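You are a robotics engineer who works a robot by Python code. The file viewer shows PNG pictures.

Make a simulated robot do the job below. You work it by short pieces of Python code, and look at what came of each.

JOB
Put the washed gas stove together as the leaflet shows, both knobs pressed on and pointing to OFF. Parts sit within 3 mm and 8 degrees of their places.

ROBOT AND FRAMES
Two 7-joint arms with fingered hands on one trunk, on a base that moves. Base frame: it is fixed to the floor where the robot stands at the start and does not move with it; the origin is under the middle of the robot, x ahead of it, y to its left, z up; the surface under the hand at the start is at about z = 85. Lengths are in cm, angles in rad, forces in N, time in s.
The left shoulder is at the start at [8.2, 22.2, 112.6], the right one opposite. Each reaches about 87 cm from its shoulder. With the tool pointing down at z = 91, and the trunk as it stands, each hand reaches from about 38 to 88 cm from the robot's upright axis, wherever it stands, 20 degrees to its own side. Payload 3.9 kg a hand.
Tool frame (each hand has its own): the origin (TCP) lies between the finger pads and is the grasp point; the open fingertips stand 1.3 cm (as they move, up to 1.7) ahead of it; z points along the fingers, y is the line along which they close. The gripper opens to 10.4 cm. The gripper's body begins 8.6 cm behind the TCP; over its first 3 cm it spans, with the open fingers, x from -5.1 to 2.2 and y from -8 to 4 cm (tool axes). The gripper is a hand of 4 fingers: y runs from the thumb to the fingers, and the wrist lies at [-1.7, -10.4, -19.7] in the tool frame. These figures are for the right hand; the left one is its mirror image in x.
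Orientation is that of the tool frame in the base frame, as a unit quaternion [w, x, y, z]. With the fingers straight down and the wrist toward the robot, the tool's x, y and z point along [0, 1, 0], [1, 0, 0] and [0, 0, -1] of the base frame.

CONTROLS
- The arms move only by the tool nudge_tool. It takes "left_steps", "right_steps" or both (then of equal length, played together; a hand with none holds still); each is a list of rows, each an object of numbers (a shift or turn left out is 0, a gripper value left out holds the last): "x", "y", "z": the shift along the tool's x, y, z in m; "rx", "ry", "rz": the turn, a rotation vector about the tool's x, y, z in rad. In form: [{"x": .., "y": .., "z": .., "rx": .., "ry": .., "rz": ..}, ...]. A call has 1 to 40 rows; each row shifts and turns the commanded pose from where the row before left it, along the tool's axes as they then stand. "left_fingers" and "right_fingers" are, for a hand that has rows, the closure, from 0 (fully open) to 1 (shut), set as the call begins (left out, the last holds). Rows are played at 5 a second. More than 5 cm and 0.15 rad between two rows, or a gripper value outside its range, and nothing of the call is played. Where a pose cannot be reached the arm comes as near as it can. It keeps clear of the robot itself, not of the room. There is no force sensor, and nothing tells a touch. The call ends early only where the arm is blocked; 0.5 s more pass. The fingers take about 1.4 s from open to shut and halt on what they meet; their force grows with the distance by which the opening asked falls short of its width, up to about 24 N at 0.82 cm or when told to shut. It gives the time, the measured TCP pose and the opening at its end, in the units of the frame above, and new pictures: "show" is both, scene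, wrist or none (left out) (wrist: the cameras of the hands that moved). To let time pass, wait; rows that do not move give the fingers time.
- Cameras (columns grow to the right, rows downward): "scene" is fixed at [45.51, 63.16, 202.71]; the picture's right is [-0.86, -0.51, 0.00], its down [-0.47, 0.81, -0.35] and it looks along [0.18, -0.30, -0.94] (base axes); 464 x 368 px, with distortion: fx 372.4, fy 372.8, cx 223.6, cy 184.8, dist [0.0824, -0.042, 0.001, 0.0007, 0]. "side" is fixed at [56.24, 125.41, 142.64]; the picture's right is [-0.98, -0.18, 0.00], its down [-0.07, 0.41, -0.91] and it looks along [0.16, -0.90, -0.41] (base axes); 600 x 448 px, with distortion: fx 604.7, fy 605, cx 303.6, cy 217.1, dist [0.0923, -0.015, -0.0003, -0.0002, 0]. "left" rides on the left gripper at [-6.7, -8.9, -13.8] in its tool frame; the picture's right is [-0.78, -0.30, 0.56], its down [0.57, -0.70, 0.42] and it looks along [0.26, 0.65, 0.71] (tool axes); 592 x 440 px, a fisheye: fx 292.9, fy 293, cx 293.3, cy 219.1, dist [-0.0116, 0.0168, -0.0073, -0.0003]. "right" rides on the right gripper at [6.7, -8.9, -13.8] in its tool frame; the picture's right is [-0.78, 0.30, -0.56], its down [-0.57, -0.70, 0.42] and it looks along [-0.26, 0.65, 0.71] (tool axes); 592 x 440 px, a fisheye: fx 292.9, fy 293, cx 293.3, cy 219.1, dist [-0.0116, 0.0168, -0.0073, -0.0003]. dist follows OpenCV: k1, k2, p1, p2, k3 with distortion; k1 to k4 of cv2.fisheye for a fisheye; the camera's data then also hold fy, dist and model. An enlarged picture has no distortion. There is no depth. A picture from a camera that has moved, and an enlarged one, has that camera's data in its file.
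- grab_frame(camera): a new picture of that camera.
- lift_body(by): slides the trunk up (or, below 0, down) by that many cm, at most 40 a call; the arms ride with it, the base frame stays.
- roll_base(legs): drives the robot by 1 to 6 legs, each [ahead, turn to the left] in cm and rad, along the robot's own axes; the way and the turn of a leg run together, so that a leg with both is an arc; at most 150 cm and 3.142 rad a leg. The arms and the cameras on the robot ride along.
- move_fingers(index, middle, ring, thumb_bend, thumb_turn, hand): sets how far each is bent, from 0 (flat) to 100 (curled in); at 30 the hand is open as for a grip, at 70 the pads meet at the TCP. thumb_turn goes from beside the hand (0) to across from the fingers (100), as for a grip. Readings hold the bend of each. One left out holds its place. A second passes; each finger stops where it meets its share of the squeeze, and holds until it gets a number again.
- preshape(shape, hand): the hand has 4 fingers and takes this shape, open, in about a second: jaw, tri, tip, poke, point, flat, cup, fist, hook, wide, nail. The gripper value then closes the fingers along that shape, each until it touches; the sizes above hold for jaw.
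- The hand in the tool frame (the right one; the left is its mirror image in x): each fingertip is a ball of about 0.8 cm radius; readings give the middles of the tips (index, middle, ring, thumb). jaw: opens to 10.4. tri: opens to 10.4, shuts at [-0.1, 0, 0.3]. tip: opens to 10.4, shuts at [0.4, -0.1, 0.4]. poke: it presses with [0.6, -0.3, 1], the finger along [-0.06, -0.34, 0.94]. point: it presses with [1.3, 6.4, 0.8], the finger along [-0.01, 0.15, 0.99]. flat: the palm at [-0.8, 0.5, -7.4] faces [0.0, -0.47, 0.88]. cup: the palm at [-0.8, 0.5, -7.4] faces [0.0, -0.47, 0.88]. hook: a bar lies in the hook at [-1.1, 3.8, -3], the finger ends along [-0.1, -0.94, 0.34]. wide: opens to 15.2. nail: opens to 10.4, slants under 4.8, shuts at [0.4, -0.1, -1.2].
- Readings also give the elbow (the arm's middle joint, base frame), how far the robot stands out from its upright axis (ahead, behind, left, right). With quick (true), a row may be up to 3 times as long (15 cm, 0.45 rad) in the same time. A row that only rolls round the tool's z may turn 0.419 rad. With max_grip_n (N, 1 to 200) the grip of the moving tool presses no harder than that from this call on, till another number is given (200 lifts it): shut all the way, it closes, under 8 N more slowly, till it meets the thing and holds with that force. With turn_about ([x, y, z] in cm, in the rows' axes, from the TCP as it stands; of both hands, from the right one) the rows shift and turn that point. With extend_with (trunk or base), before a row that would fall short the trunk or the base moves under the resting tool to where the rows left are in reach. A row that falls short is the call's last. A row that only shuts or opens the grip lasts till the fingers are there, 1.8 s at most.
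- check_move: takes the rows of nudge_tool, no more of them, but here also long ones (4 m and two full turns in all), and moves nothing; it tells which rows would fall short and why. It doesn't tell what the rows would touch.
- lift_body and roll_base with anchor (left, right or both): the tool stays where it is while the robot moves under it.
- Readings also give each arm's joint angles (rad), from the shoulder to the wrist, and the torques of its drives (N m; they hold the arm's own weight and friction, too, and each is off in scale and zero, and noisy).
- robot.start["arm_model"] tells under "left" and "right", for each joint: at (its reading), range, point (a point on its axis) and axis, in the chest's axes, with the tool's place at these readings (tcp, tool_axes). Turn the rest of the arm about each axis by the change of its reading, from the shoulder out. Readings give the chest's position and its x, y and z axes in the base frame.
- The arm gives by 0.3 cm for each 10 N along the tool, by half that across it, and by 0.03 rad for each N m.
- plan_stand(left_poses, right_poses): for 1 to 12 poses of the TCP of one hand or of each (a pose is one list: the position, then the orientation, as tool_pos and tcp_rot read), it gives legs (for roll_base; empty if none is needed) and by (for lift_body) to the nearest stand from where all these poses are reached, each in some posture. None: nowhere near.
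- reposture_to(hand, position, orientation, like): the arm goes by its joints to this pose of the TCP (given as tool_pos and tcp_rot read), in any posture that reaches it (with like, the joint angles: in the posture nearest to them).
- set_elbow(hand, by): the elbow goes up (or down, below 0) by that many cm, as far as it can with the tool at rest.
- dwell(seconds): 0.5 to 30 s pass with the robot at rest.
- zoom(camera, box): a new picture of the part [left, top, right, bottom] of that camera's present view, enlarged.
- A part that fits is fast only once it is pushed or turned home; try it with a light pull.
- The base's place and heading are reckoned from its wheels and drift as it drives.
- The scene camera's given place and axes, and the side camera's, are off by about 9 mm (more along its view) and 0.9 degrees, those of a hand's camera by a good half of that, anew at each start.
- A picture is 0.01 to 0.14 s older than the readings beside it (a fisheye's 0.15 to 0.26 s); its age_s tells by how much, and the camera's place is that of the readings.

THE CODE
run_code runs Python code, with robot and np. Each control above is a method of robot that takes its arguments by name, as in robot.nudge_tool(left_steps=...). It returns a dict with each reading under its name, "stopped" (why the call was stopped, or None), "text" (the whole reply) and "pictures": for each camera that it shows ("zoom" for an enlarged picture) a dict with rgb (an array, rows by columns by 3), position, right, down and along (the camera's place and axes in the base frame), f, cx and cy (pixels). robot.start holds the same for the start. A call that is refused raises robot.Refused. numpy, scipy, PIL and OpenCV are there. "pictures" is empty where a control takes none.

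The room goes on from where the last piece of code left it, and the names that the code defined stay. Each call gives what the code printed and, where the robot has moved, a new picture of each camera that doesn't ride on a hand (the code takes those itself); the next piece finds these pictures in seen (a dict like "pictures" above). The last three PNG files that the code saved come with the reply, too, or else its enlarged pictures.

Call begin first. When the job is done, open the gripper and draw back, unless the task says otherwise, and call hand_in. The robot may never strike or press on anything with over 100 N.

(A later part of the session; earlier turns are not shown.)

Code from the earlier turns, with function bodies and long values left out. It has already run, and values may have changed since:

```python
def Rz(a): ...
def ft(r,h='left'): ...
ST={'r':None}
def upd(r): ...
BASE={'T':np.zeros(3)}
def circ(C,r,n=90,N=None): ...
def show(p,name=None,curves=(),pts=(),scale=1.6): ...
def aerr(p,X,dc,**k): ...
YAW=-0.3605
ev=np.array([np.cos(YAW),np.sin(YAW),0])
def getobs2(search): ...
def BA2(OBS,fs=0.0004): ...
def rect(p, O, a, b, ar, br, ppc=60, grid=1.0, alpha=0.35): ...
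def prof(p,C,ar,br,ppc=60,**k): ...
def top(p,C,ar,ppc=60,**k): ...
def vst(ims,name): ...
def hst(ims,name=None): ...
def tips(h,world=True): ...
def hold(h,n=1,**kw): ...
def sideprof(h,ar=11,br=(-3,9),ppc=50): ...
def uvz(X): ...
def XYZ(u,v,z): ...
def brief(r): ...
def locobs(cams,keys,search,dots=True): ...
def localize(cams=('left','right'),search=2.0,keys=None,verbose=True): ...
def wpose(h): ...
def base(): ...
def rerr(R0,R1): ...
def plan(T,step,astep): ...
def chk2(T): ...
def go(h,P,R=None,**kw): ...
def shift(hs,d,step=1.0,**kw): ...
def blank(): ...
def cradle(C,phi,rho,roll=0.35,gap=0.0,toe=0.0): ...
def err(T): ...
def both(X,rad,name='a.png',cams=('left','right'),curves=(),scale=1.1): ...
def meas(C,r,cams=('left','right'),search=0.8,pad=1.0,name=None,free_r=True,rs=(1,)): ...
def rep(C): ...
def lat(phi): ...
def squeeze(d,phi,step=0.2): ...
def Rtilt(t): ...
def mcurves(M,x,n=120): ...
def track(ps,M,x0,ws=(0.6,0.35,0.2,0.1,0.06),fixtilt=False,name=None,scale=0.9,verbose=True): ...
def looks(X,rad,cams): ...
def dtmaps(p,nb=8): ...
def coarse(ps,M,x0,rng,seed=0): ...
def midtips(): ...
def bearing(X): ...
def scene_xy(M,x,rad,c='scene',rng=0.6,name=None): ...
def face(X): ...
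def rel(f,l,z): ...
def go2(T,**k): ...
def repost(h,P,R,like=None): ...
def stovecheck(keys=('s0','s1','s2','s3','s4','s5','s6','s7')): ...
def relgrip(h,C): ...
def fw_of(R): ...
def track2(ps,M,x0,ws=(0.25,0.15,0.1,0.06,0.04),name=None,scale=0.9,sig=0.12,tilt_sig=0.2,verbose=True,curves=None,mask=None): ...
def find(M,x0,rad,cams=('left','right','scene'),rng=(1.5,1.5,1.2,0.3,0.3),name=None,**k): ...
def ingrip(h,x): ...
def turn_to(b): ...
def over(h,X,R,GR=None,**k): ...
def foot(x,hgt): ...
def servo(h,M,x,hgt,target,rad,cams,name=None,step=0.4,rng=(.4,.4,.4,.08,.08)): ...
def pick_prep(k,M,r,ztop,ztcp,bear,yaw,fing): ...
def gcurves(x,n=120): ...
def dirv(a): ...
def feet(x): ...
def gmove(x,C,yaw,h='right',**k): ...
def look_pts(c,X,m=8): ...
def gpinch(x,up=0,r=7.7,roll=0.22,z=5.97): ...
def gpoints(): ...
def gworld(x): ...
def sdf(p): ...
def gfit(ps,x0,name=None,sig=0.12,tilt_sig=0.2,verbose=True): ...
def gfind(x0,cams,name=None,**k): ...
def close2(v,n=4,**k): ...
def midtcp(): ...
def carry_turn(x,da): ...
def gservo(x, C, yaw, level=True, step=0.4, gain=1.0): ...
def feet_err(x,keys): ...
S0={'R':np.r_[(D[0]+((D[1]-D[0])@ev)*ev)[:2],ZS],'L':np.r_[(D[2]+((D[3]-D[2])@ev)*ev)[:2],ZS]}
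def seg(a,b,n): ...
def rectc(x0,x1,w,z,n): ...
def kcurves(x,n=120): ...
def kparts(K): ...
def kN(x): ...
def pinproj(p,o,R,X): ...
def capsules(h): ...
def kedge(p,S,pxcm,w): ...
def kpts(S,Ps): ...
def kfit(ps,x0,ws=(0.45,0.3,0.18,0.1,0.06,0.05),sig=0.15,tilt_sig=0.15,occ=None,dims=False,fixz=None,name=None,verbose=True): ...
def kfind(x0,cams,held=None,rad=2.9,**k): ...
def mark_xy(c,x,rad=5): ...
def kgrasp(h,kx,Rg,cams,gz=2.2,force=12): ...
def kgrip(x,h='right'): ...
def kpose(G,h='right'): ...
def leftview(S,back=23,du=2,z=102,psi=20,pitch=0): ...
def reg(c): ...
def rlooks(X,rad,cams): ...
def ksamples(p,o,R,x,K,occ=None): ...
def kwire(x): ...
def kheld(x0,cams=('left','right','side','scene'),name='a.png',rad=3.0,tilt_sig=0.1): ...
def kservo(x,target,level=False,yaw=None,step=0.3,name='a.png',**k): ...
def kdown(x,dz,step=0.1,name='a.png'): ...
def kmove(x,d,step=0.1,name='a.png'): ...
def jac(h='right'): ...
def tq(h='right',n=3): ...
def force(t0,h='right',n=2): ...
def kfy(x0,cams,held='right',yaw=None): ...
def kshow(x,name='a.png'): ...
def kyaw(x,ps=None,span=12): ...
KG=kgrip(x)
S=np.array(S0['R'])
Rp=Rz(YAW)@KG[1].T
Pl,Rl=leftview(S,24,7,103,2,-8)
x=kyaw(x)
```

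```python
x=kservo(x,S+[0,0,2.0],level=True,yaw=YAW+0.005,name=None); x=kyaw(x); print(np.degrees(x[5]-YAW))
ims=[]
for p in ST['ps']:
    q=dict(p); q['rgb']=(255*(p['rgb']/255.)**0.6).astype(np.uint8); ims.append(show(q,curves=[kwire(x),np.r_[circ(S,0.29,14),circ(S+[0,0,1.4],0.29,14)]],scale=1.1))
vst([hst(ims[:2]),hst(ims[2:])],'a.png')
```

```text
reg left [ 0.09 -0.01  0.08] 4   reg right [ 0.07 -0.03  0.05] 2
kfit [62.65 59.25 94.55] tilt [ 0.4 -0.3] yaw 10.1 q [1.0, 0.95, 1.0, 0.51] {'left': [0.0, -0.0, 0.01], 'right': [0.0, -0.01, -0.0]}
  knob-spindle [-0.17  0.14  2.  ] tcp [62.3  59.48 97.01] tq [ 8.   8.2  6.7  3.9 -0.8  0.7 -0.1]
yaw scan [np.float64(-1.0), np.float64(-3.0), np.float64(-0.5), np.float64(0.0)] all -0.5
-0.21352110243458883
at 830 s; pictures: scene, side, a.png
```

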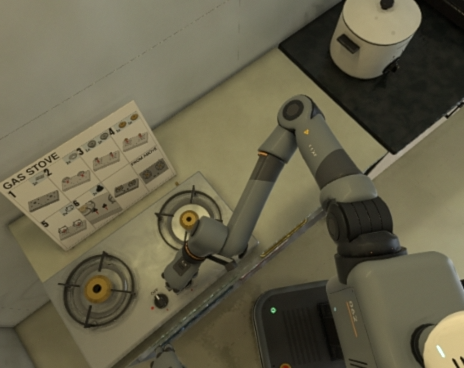

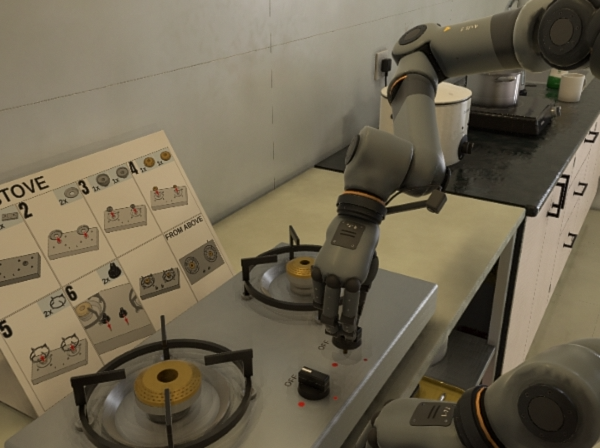

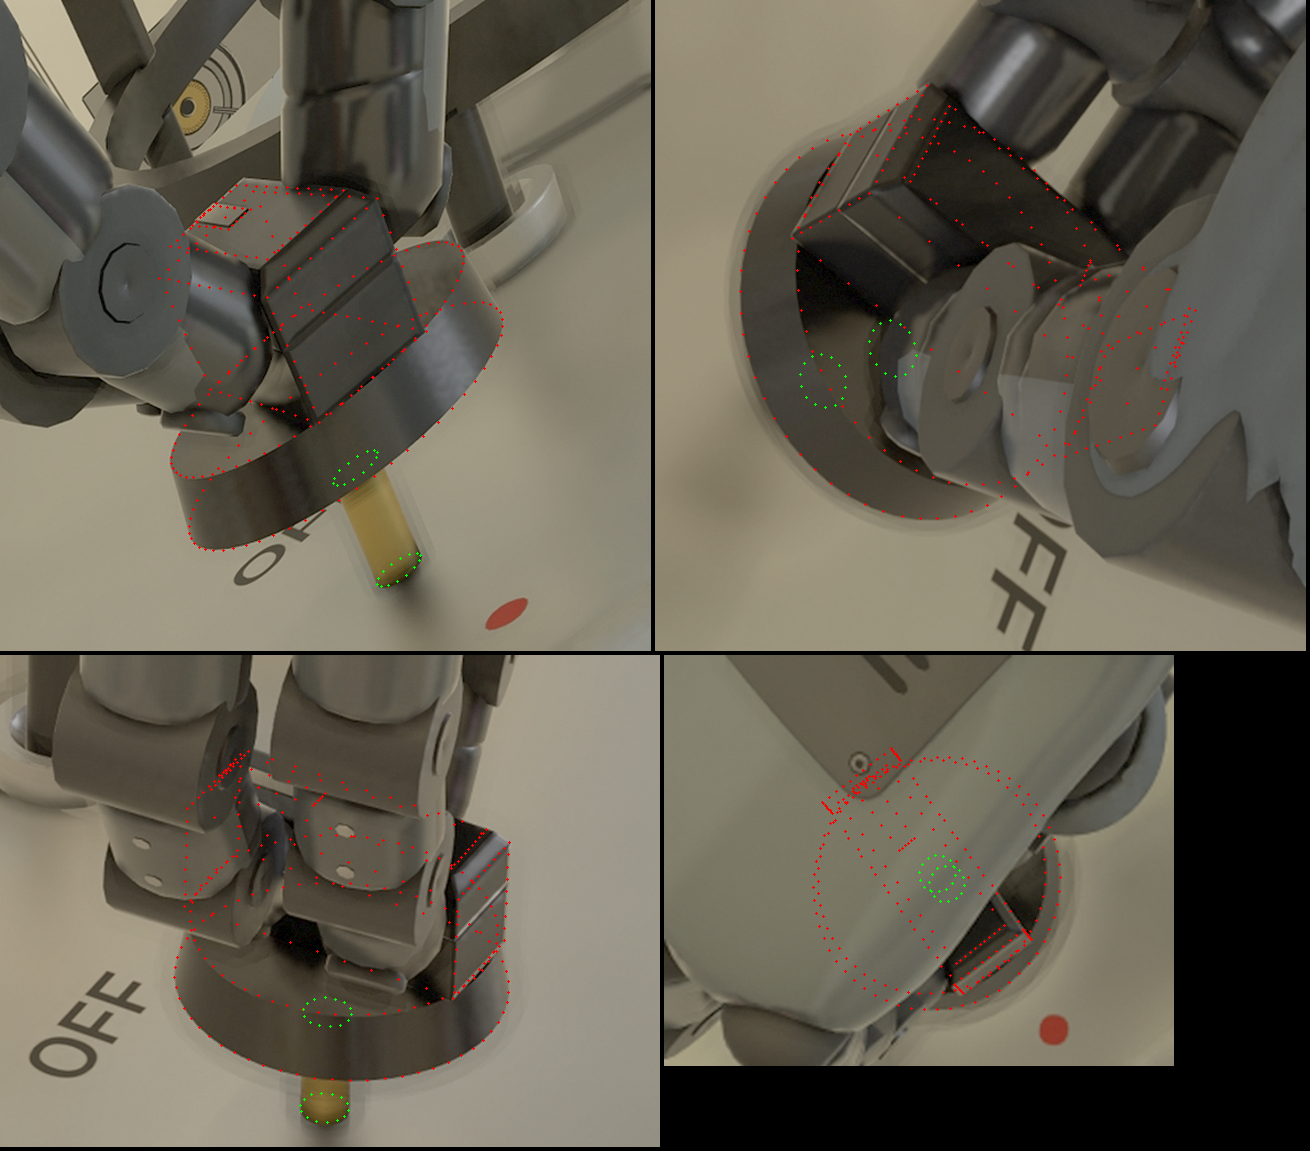

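```python
for i in range(5):
    e=x[:3]-S
    x=kmove(x,[-0.75*e[0],-0.75*e[1],1.72-e[2]],step=0.15,name=None)
    if np.linalg.norm((x[:3]-S)[:2])<0.07: break
T0=tq(); print(T0.round(2)); kshow(x)
```

```text
reg left [ 0.09 -0.01  0.09] 4   reg right [ 0.03 -0.08  0.02] 2
kfit [62.78 59.11 94.3 ] tilt [ 0.4 -0.3] yaw 5.9 q [1.0, 0.97, 1.0, 0.49] {'left': [0.01, 0.01, 0.01], 'right': [0.0, -0.01, 0.0]}
  knob-spindle [-0.03  0.    1.75] tcp [62.68 59.39 96.63] moved [ 0.38 -0.1  -0.38] tq [ 7.3  7.7  6.6  3.4 -0.9  0.7 -0.1] ([[0.81, 1.02, 0.43], [-1.07, 0.8, 0.38], [-3.05, -0.43, -6.56], [0.01, -1.49, 0.19]], [69.0, 69.0, 100.0, 64.0, 100.0], 0.8)
[ 7.24  8.33  6.66  3.8  -0.93  0.7  -0.12]
at 833 s; pictures: scene, side, a.png
```

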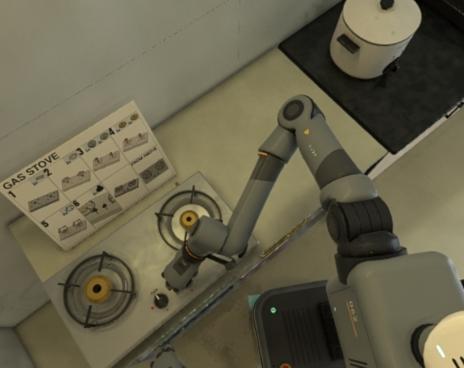

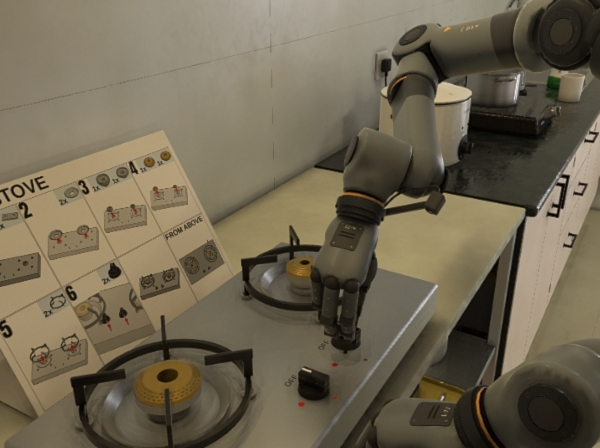

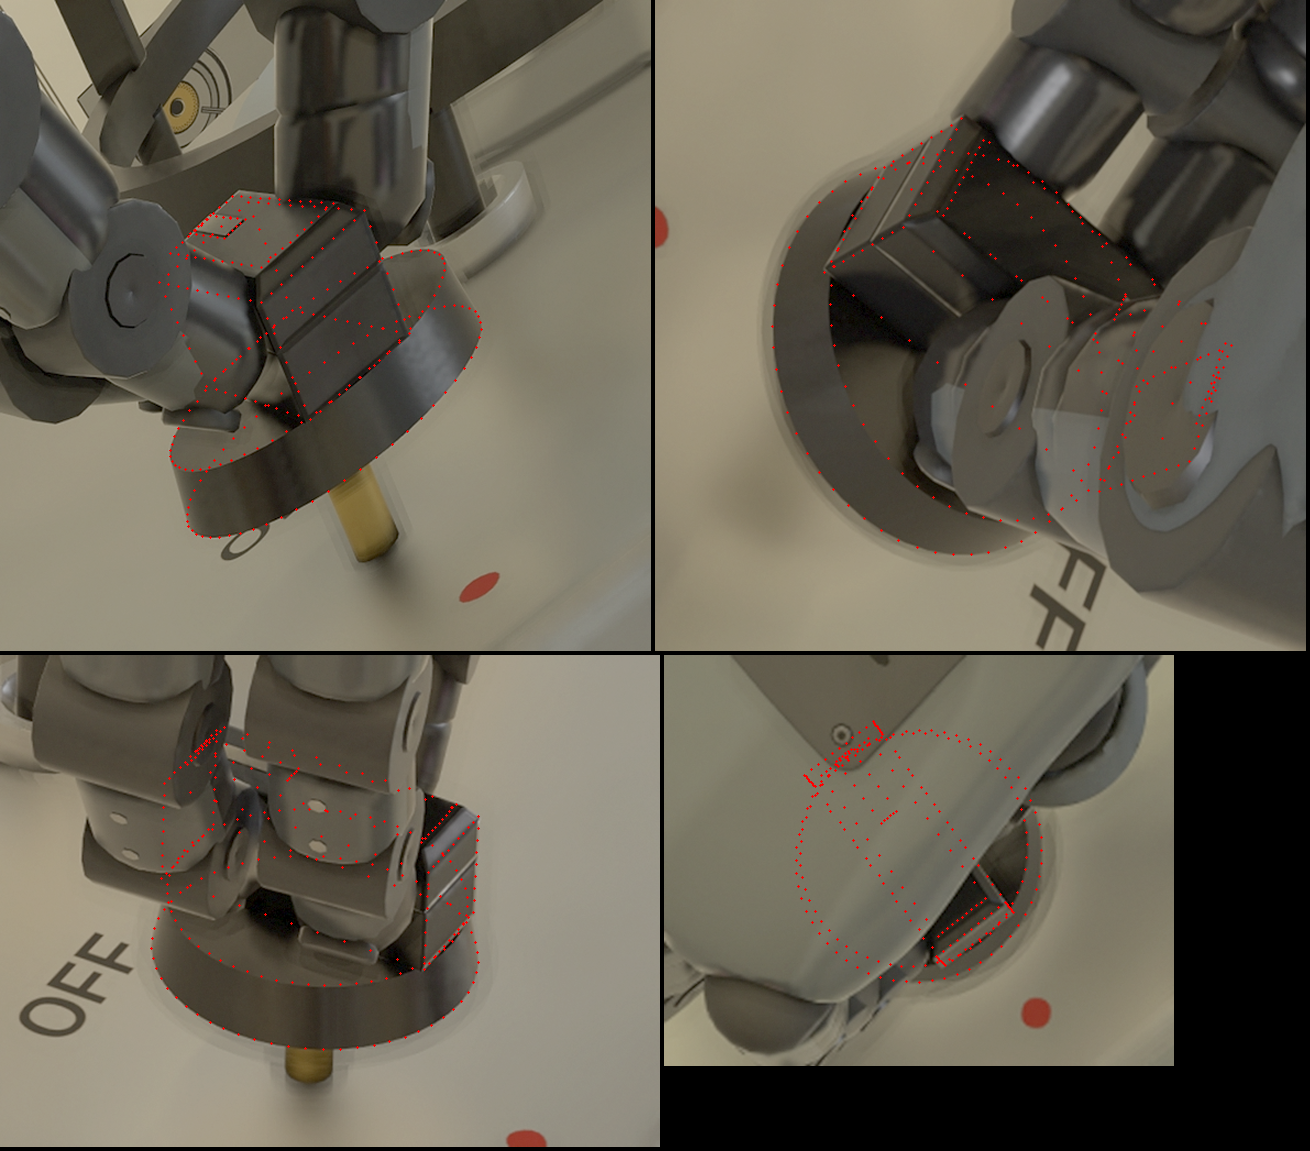

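```python
def kstep(x,dz):
    e=x[:3]-S; N=kN(x); top_=e+N[:,2]*1.5
    y=kmove(x,[-0.6*top_[0],-0.6*top_[1],-dz],step=0.1,name=None); F=force(T0,n=1); print('   F',F)
    return y,F
for i in range(4):
    x,F=kstep(x,0.3)
    if np.linalg.norm(F)>5 or np.degrees(np.linalg.norm(x[3:5]))>3.5 or (x[2]-S[2])<0.95: break
x=kyaw(x); print(np.degrees(x[5]-YAW)); kshow(x)
```

```text
reg left [ 0.09 -0.01  0.08] 4   reg right [0.09 0.   0.06] 2
kfit [62.8  58.99 93.97] tilt [ 0.5 -0.2] yaw 5.7 q [0.98, 0.95, 1.0, 0.41] {'left': [0.01, 0.0, 0.01], 'right': [0.01, -0.01, 0.0]}
  knob-spindle [-0.01 -0.12  1.42] tcp [62.57 59.27 96.33] moved [-0.1  -0.12 -0.3 ] tq [ 7.6  8.2  7.2  3.2 -0.8  0.8 -0.1] ([[0.81, 1.02, 0.43], [-1.07, 0.8, 0.38], [-3.05, -0.43, -6.56], [0.01, -1.49, 0.19]], [69.0, 69.0, 100.0, 64.0, 100.0], 0.8)
   F [ 0.3  1.6 -0.8]
   reg left [ 0.08 -0.01  0.09] 4   reg right [ 0.16 -0.18  0.16] 2
kfit [62.8  59.18 93.7 ] tilt [ 0.  -0.5] yaw -10.5 q [1.0, 0.78, 1.0, 0.37] {'left': [0.0, 0.0, 0.01], 'right': [0.0, -0.0, -0.0]}
  knob-spindle [-0.01  0.08  1.15] tcp [62.55 59.53 96.16] moved [-0.02  0.26 -0.17] tq [ 7.5  8.4  7.2  4.  -0.9  0.9 -0.2] ([[0.81, 1.02, 0.43], [-1.07, 0.8, 0.38], [-3.05, -0.43, -6.56], [0.01, -1.49, 0.19]], [69.0, 69.0, 100.0, 64.0, 100.0], 0.8)
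   F [ 1.   2.  -1.2]
   reg left [ 0.08 -0.01  0.09] 4   reg right [ 0.05 -0.03  0.07] 2
kfit [62.88 59.13 93.34] tilt [ 0.4 -0.1] yaw 3.7 q [1.0, 0.8, 1.0, 0.37] {'left': [0.0, 0.0, 0.01], 'right': [0.0, -0.01, 0.0]}
  knob-spindle [0.07 0.03 0.79] tcp [62.61 59.38 95.74] moved [ 0.05 -0.15 -0.42] tq [ 7.   7.3  6.9  4.2 -1.   0.7 -0.1] ([[0.81, 0.99, 0.24], [-1.07, 0.8, 0.38], [-3.05, -0.43, -6.56], [0.01, -1.49, 0.19]], [69.0, 69.0, 100.0, 64.0, 100.0], 0.81)
   F [-0.3  1.9 -1. ]
yaw scan [np.float64(-1.5), np.float64(-2.5), np.float64(0.0), np.float64(0.5)] all 0.0
-0.21352110243458883
at 839 s; pictures: scene, side, a.png
```

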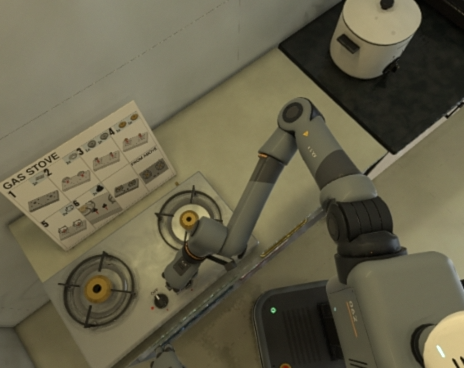

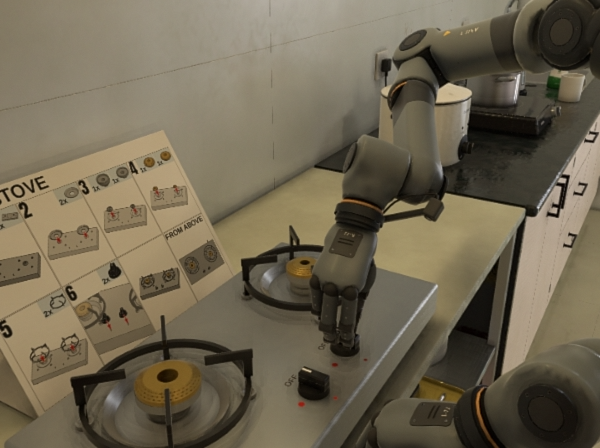

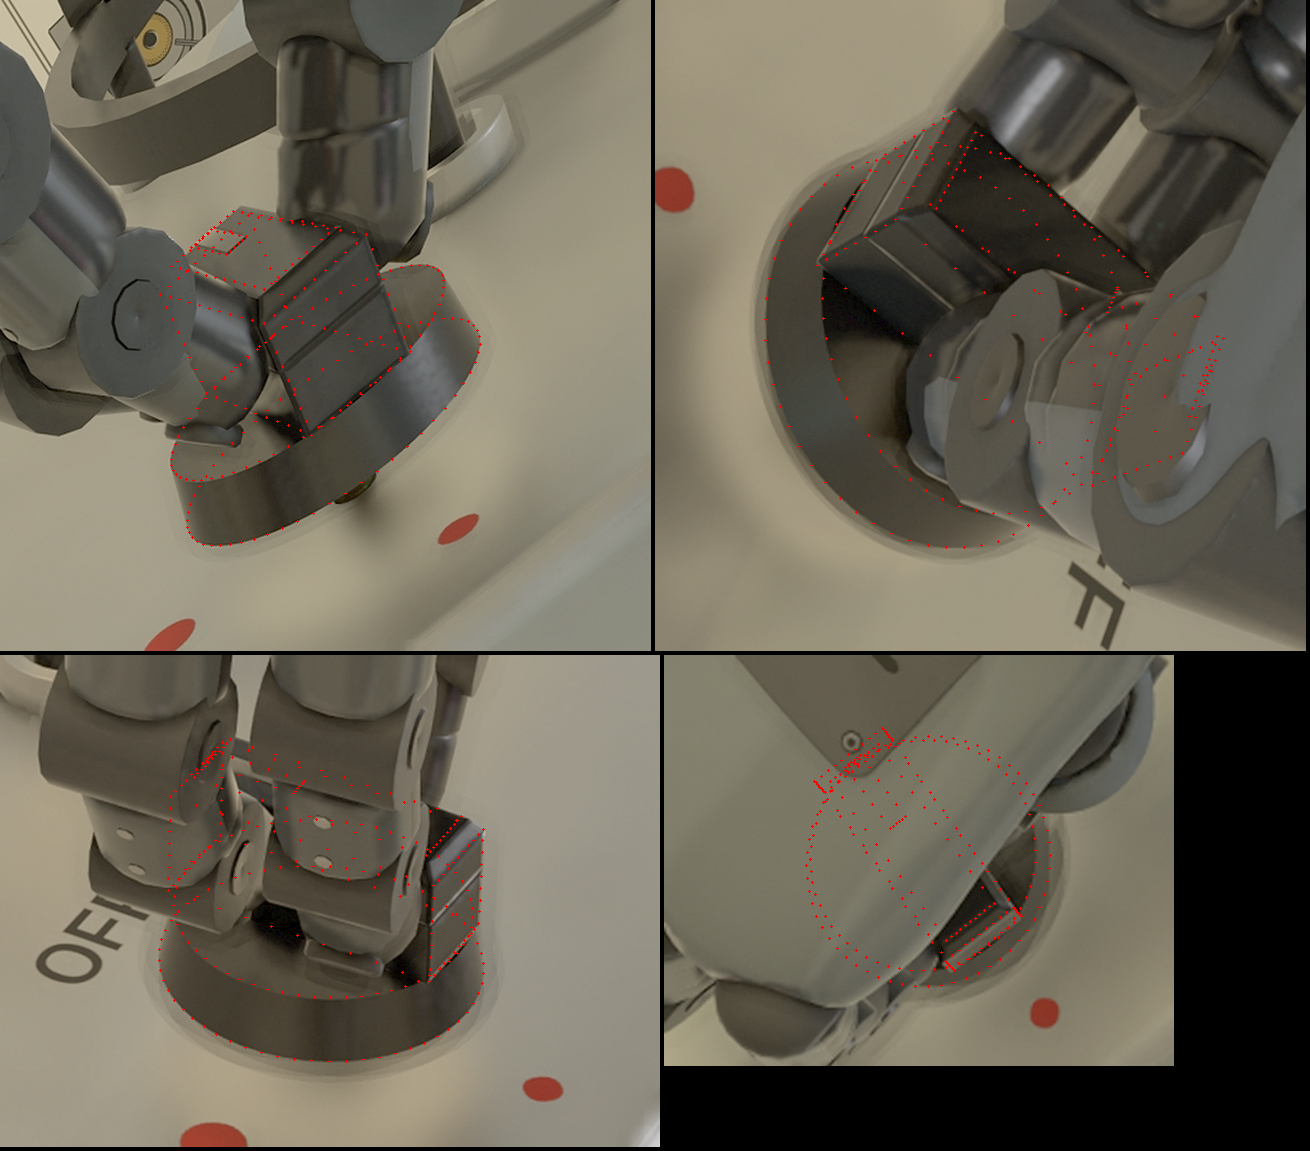

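```python
for i in range(4):
    x,F=kstep(x,0.25)
    if np.linalg.norm(F)>7 or np.degrees(np.linalg.norm(x[3:5]))>3.5 or (x[2]-S[2])<0.1: break
x=kyaw(x); print(np.degrees(x[5]-YAW)); kshow(x)
```

```text
reg left [ 0.08 -0.01  0.1 ] 4   reg right [ 0.16 -0.11 -0.07] 2
kfit [62.83 59.08 93.13] tilt [ 0.4 -0.3] yaw 3.5 q [0.98, 0.82, 1.0, 0.36] {'left': [0.0, 0.0, 0.01], 'right': [-0.0, -0.02, -0.0]}
  knob-spindle [ 0.02 -0.02  0.58] tcp [62.67 59.35 95.54] moved [ 0.07 -0.03 -0.21] tq [ 7.3  7.7  7.   4.4 -0.8  0.6 -0.1] ([[0.81, 0.99, 0.24], [-1.07, 0.8, 0.38], [-3.05, -0.43, -6.56], [0.01, -1.49, 0.19]], [69.0, 69.0, 100.0, 64.0, 100.0], 0.81)
   F [ 0.3  1.3 -0.2]
   reg left [ 0.09 -0.01  0.09] 4   reg right [ 0.15 -0.03  0.08] 2
kfit [62.81 59.17 92.84] tilt [ 0.4 -0.2] yaw 4.9 q [1.0, 0.7, 1.0, 0.32] {'left': [-0.0, 0.0, 0.01], 'right': [0.0, -0.01, 0.0]}
  knob-spindle [-0.01  0.07  0.29] tcp [62.69 59.42 95.29] moved [ 0.01  0.07 -0.26] tq [ 7.2  7.6  6.7  3.6 -0.8  0.7 -0.2] ([[0.81, 0.99, 0.24], [-1.07, 0.8, 0.38], [-3.05, -0.43, -6.56], [0.01, -1.49, 0.19]], [69.0, 69.0, 100.0, 64.0, 100.0], 0.81)
   F [ 0.   1.1 -1. ]
   reg left [ 0.09 -0.01  0.1 ] 4   reg right [0.13 0.02 0.16] 2
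kfit [62.75 59.12 92.63] tilt [-0.7  0.1] yaw 3.7 q [1.0, 0.63, 1.0, 0.29] {'left': [-0.0, -0.0, 0.01], 'right': [-0.0, -0.02, -0.0]}
  knob-spindle [-0.06  0.02  0.08] tcp [62.54 59.4  94.93] moved [-0.15 -0.01 -0.36] tq [ 7.4  8.3  6.6  4.1 -0.9  0.8 -0.2] ([[0.84, 1.04, 0.41], [-1.2, 0.97, 0.32], [-3.05, -0.43, -6.56], [0.01, -1.49, 0.19]], [69.0, 69.0, 100.0, 64.0, 100.0], 0.8)
   F [-0.2  0.6  0.1]
yaw scan [np.float64(-1.5), np.float64(-2.5), np.float64(0.0), np.float64(1.0)] all -2.0
-2.2135211024345884
at 845 s; pictures: scene, side, a.png
```

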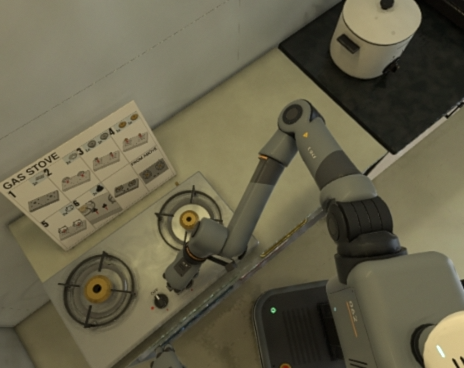

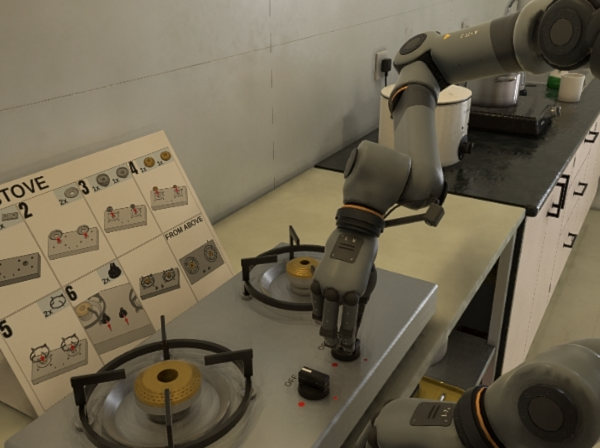

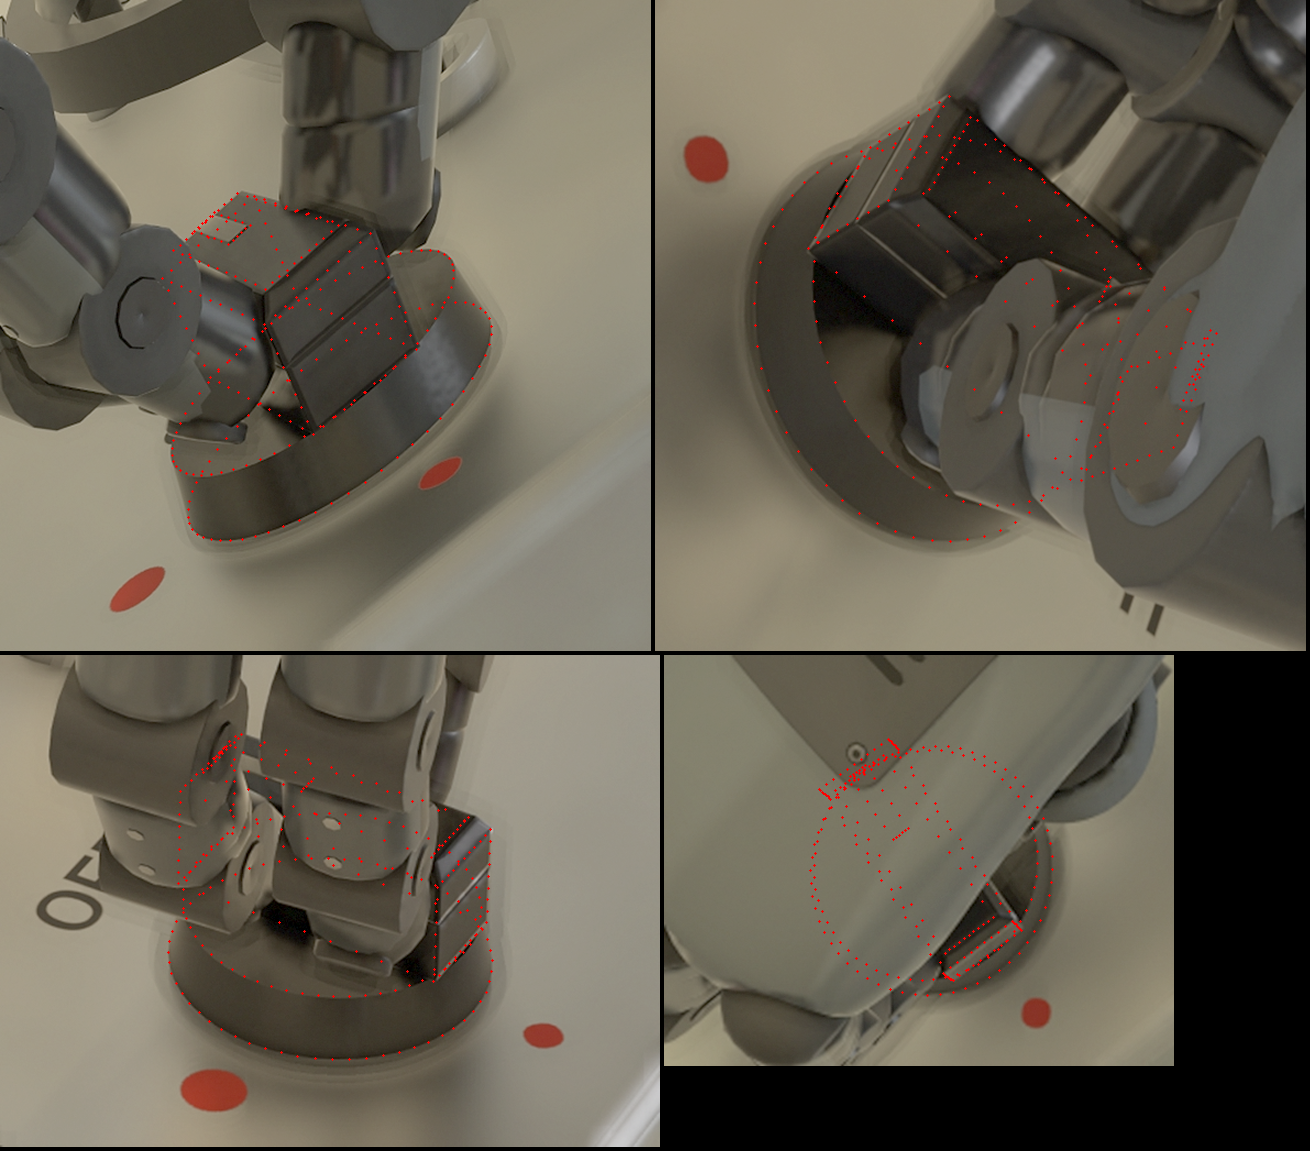

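```python
tot=0
for dz in (0.35,0.35,0.3,0.2):
    x=kmove(x,[0.03 if tot==0 else 0,0,-dz],name=None); tot+=dz; F=force(T0); print('   F',F,tot)
    if F[2]<-16: break
kshow(x)
```

```text
reg left [ 0.08 -0.01  0.09] 4   reg right [ 0.2  -0.14 -0.06] 2
kfit [62.8  59.1  92.55] tilt [-0.1  0. ] yaw -1.6 q [1.0, 0.81, 0.96, 0.42] {'left': [0.0, -0.0, 0.01], 'right': [-0.0, -0.02, -0.0]}
  knob-spindle [-0.01 -0.01  0.  ] tcp [62.72 59.42 94.79] moved [ 0.18  0.03 -0.14] tq [ 5.7  7.8  5.6  3.8 -0.5  0.4 -0.1] ([[0.82, 1.0, 0.33], [-1.14, 0.83, 0.37], [-3.05, -0.43, -6.56], [0.01, -1.49, 0.19]], [69.0, 70.0, 100.0, 63.0, 100.0], 0.82)
   F [-0.5  0.4 -3.4] 0.35
   reg left [ 0.02 -0.07  0.07] 4   reg right [ 0.01 -0.08 -0.03] 2
kfit [62.8  59.1  92.55] tilt [ 0.1 -0. ] yaw -1.0 q [1.0, 0.84, 1.0, 0.4] {'left': [0.0, -0.0, 0.01], 'right': [0.0, -0.02, 0.0]}
  knob-spindle [-0.01 -0.   -0.  ] tcp [62.59 59.53 94.7 ] moved [-0.13  0.11 -0.09] tq [ 4.   7.3  3.4  2.6 -0.2  0.2 -0.1] ([[0.82, 1.0, 0.33], [-1.14, 0.83, 0.37], [-3.05, -0.43, -6.56], [0.02, -1.51, 0.16]], [69.0, 70.0, 100.0, 63.0, 100.0], 0.87)
   F [-1.1  2.3 -8.9] 0.7
   reg left [-0.04 -0.02 -0.01] 4   reg right [0.19 0.09 0.05] 2
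kfit [62.8  59.1  92.55] tilt [0.1 0.2] yaw -1.6 q [1.0, 0.84, 1.0, 0.4] {'left': [-0.0, -0.0, 0.0], 'right': [0.0, -0.02, 0.0]}
  knob-spindle [-0.01 -0.   -0.  ] tcp [62.61 59.55 94.65] moved [ 0.01  0.02 -0.05] tq [ 3.6  7.3  2.7  1.8 -0.1  0.  -0.1] ([[0.82, 1.0, 0.33], [-1.14, 0.83, 0.37], [-3.05, -0.43, -6.56], [0.02, -1.51, 0.16]], [70.0, 70.0, 100.0, 63.0, 100.0], 0.88)
   F [  0.7   4.5 -12.9] 1.0
   reg left [-0.04 -0.02 -0.02] 4   reg right [ 0.11 -0.01  0.02] 2
kfit [62.8  59.1  92.54] tilt [-0.  -0.1] yaw 1.0 q [1.0, 0.83, 1.0, 0.39] {'left': [-0.01, 0.0, -0.0], 'right': [0.0, -0.01, 0.0]}
  knob-spindle [-0.01 -0.01 -0.01] tcp [62.61 59.42 94.67] moved [-0.01 -0.13  0.02] tq [ 2.1  6.2  1.6  1.5  0.2 -0.1 -0.1] ([[0.82, 1.0, 0.33], [-1.05, 0.82, 0.28], [-3.05, -0.43, -6.56], [-0.07, -1.51, 0.26]], [70.0, 70.0, 100.0, 64.0, 100.0], 0.87)
   F [ -1.    4.1 -15.2] 1.2
at 855 s; pictures: scene, side, a.png
```

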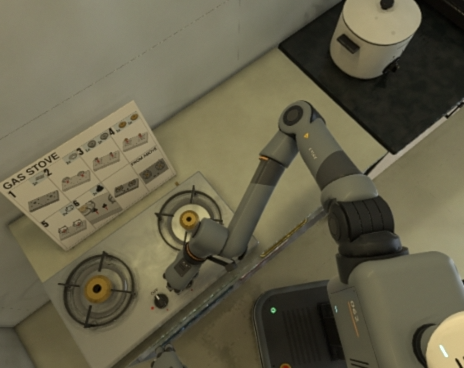

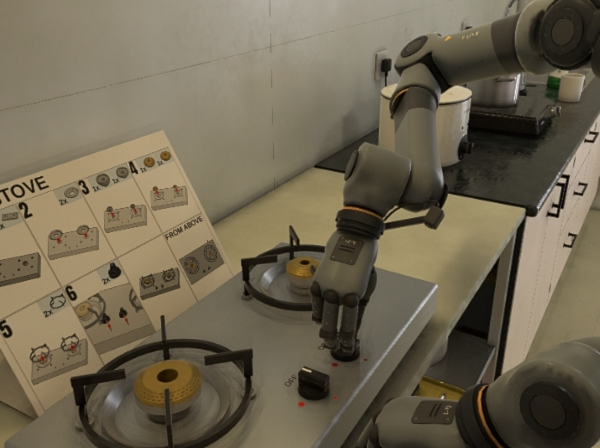

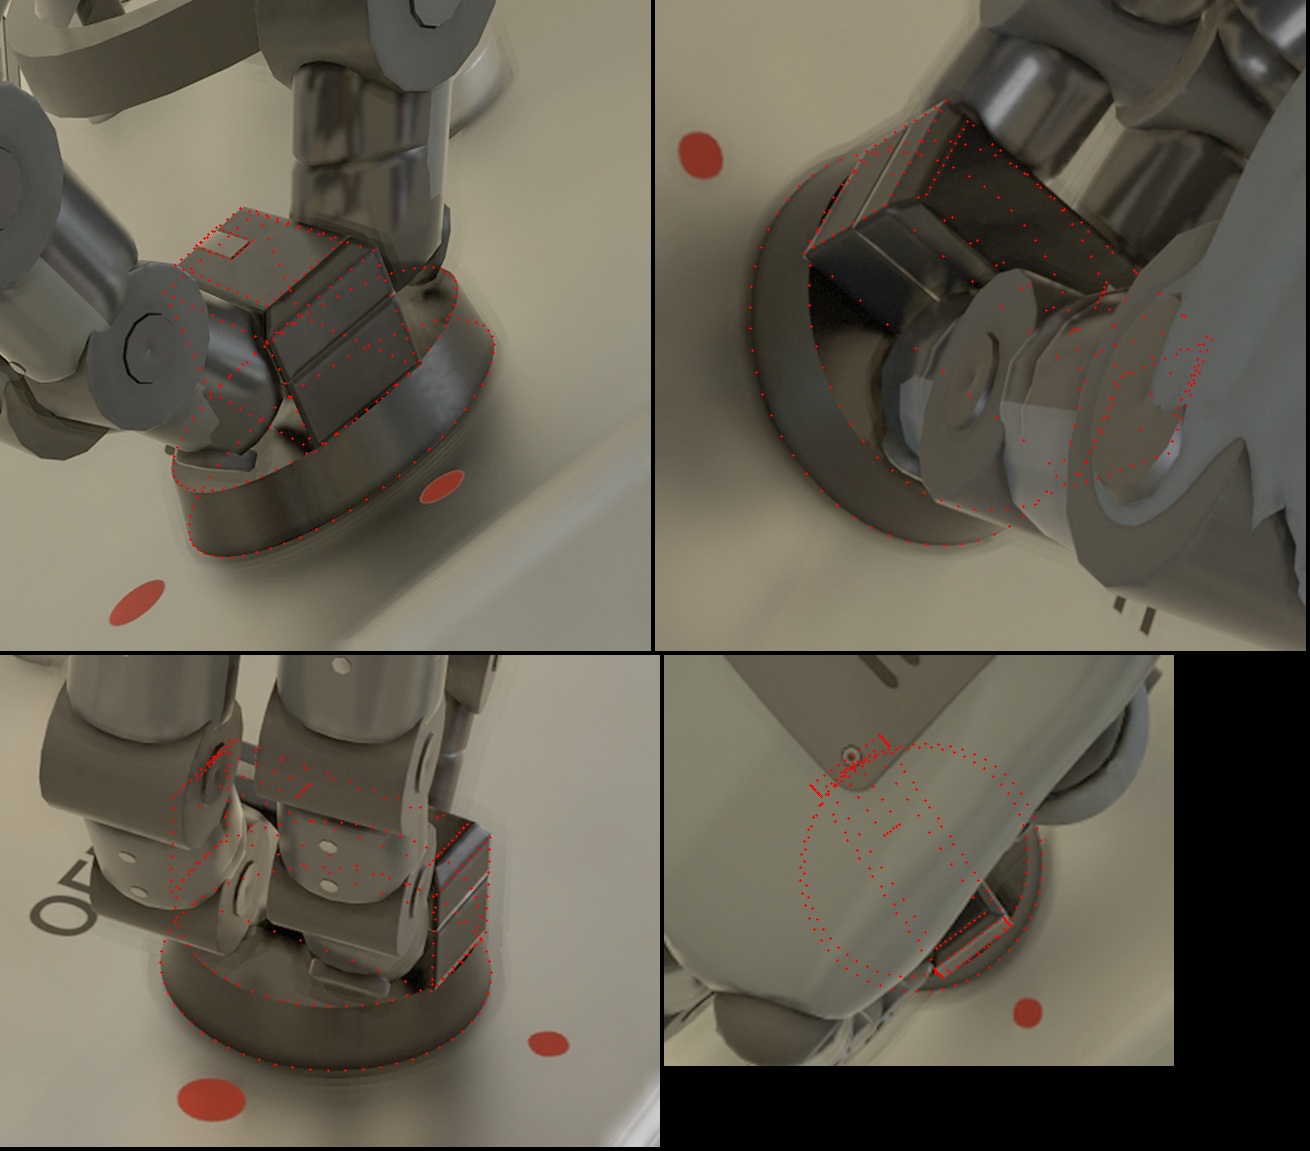

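```python
x=kmove(x,[0,0,0.9],step=0.2,name=None); print('F',force(T0))
for i in range(3):
    x=kmove(x,[0,0,0.17],name=None); F=force(T0); print('F',F)
    if F[2]>4.5 or x[2]-S[2]>0.12: break
kshow(x)
```

```text
reg left [ 0.05 -0.04 -0.04] 4   reg right [ 0.06 -0.02  0.06] 2
kfit [62.8  59.11 92.61] tilt [0.1 0.1] yaw -0.8 q [1.0, 0.69, 1.0, 0.32] {'left': [-0.01, 0.0, 0.0], 'right': [-0.01, -0.01, -0.0]}
  knob-spindle [-0.01  0.01  0.06] tcp [62.57 59.57 94.83] moved [-0.03  0.15  0.16] tq [ 5.6  7.4  5.4  2.7 -0.7  0.2 -0.2] ([[0.82, 1.0, 0.33], [-1.01, 0.82, 0.43], [-3.05, -0.43, -6.56], [-0.07, -1.51, 0.26]], [69.0, 70.0, 100.0, 64.0, 100.0], 0.86)
F [ 0.7  1.2 -5.1]
   reg left [ 0.05 -0.05 -0.05] 4   reg right [ 0.05 -0.17  0.1 ] 2
kfit [62.8  59.11 92.6 ] tilt [0.4 0.2] yaw -1.2 q [1.0, 0.69, 0.96, 0.29] {'left': [0.0, 0.0, 0.01], 'right': [-0.01, -0.01, -0.01]}
  knob-spindle [-0.01  0.    0.05] tcp [62.57 59.59 94.83] moved [0.   0.02 0.  ] tq [ 6.5  7.7  6.4  3.4 -0.7  0.5 -0.2] ([[0.82, 1.0, 0.33], [-1.01, 0.82, 0.43], [-3.05, -0.43, -6.56], [-0.07, -1.51, 0.26]], [70.0, 70.0, 100.0, 64.0, 100.0], 0.8)
F [-0.5  1.5 -3.1]
   reg left [-0.   -0.12  0.15] 4   reg right [ 0.21 -0.07  0.09] 2
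kfit [62.8  59.11 92.6 ] tilt [0.2 0.1] yaw 3.4 q [1.0, 0.63, 0.96, 0.32] {'left': [0.0, 0.01, 0.01], 'right': [-0.01, -0.02, -0.01]}
  knob-spindle [-0.01  0.    0.05] tcp [62.7  59.41 94.98] moved [ 0.13 -0.18  0.15] tq [ 8.8  7.1  8.   5.6 -1.2  1.5 -0. ] ([[0.82, 1.0, 0.33], [-1.01, 0.82, 0.43], [-3.05, -0.43, -6.56], [0.0, -1.69, 0.21]], [70.0, 70.0, 100.0, 64.0, 100.0], 0.8)
F [-0.4  3.7  3.1]
   reg left [ 0.   -0.12  0.16] 4   reg right [ 0.22 -0.08  0.1 ] 2
kfit [62.8  59.11 92.61] tilt [0.2 0.2] yaw -1.5 q [1.0, 0.63, 1.0, 0.27] {'left': [0.01, 0.01, 0.01], 'right': [-0.01, -0.02, -0.01]}
  knob-spindle [-0.01  0.    0.06] tcp [62.62 59.48 94.92] moved [-0.08  0.05 -0.06] tq [10.4  7.6 10.2  4.8 -1.7  1.6 -0.1] ([[0.82, 1.0, 0.33], [-1.01, 0.82, 0.43], [-3.05, -0.43, -6.56], [0.0, -1.69, 0.21]], [70.0, 70.0, 100.0, 64.0, 100.0], 0.8)
F [1.9 3.5 5. ]
at 864 s; pictures: scene, side, a.png
```

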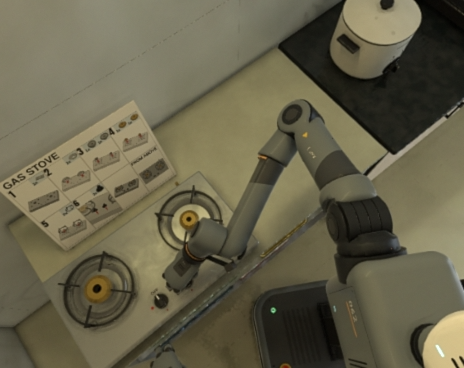

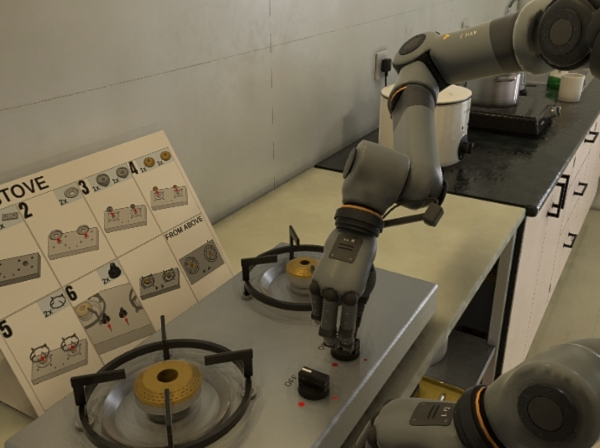

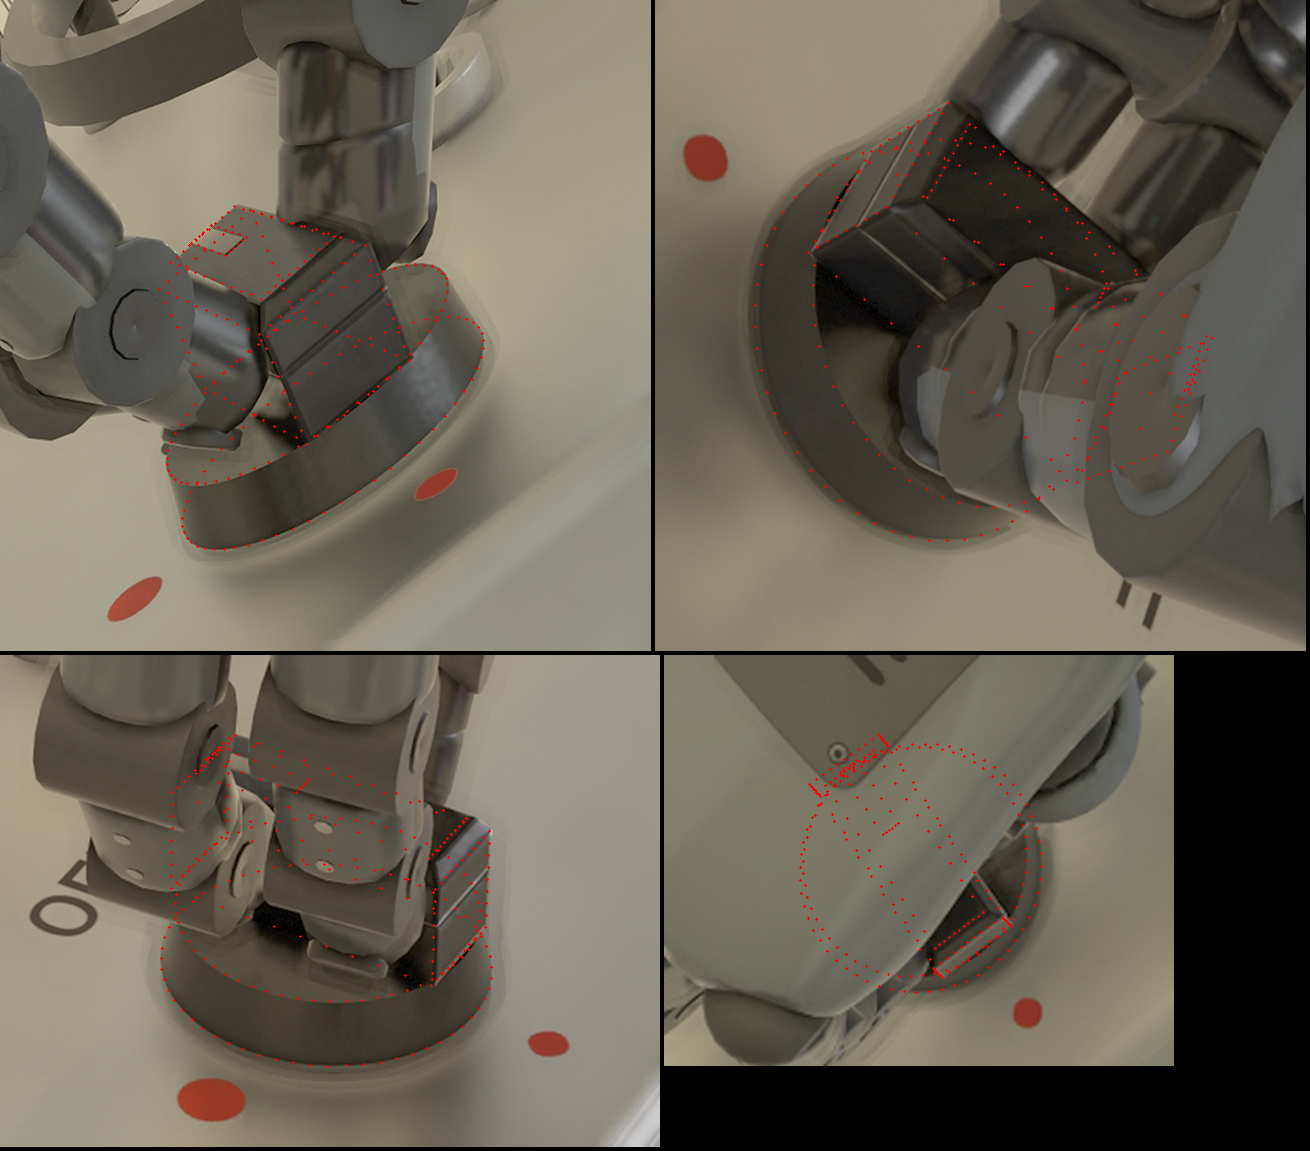

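```python
x=kmove(x,[0,-0.08,-0.3],name=None); print('F',force(T0))
hold('right',6,right_fingers=0.68); print(ft(ST['r'],'right'))
shift('right',[0,0,3],step=0.5); shift('right',[0,0,6],step=1.5); upd(robot.dwell(seconds=0.5))
xk=kfind(np.r_[S+[0,0,0.05],0,0,YAW],('left','right','side','scene')); print(xk[:3]-S,np.degrees(xk[5]-YAW)); kshow(xk)
```

```text
reg left [ 0.11  0.01 -0.01] 4   reg right [ 0.04 -0.08  0.15] 2
kfit [62.8  59.11 92.61] tilt [0.3 0.2] yaw -1.7 q [1.0, 0.63, 0.96, 0.3] {'left': [0.0, 0.01, 0.01], 'right': [-0.01, -0.02, -0.01]}
  knob-spindle [-0.01  0.    0.06] tcp [62.59 59.47 94.87] moved [-0.04 -0.01 -0.05] tq [ 6.9  8.2  6.4  4.5 -0.7  0.4 -0.1] ([[0.82, 1.0, 0.33], [-1.01, 0.82, 0.43], [-3.05, -0.43, -6.56], [0.0, -1.49, 0.33]], [70.0, 70.0, 100.0, 64.0, 100.0], 0.79)
F [-1.1 -0.9 -0.6]
([[0.88, 2.42, 0.37], [-1.13, 2.5, 0.38], [-3.01, -0.64, -5.45], [0.02, -2.59, 0.29]], [58.0, 57.0, 95.0, 56.0, 100.0], 3.56)
kfit [62.8  59.12 92.64] tilt [0.2 0.2] yaw -0.8 q [0.89, 0.91, 1.0, 0.42] {'left': [-0.13, -0.04, -0.02], 'right': [-0.09, 0.04, 0.14]}
[-0.01  0.02  0.09] -0.7725350269700936
at 872 s; pictures: scene, side, a.png
```

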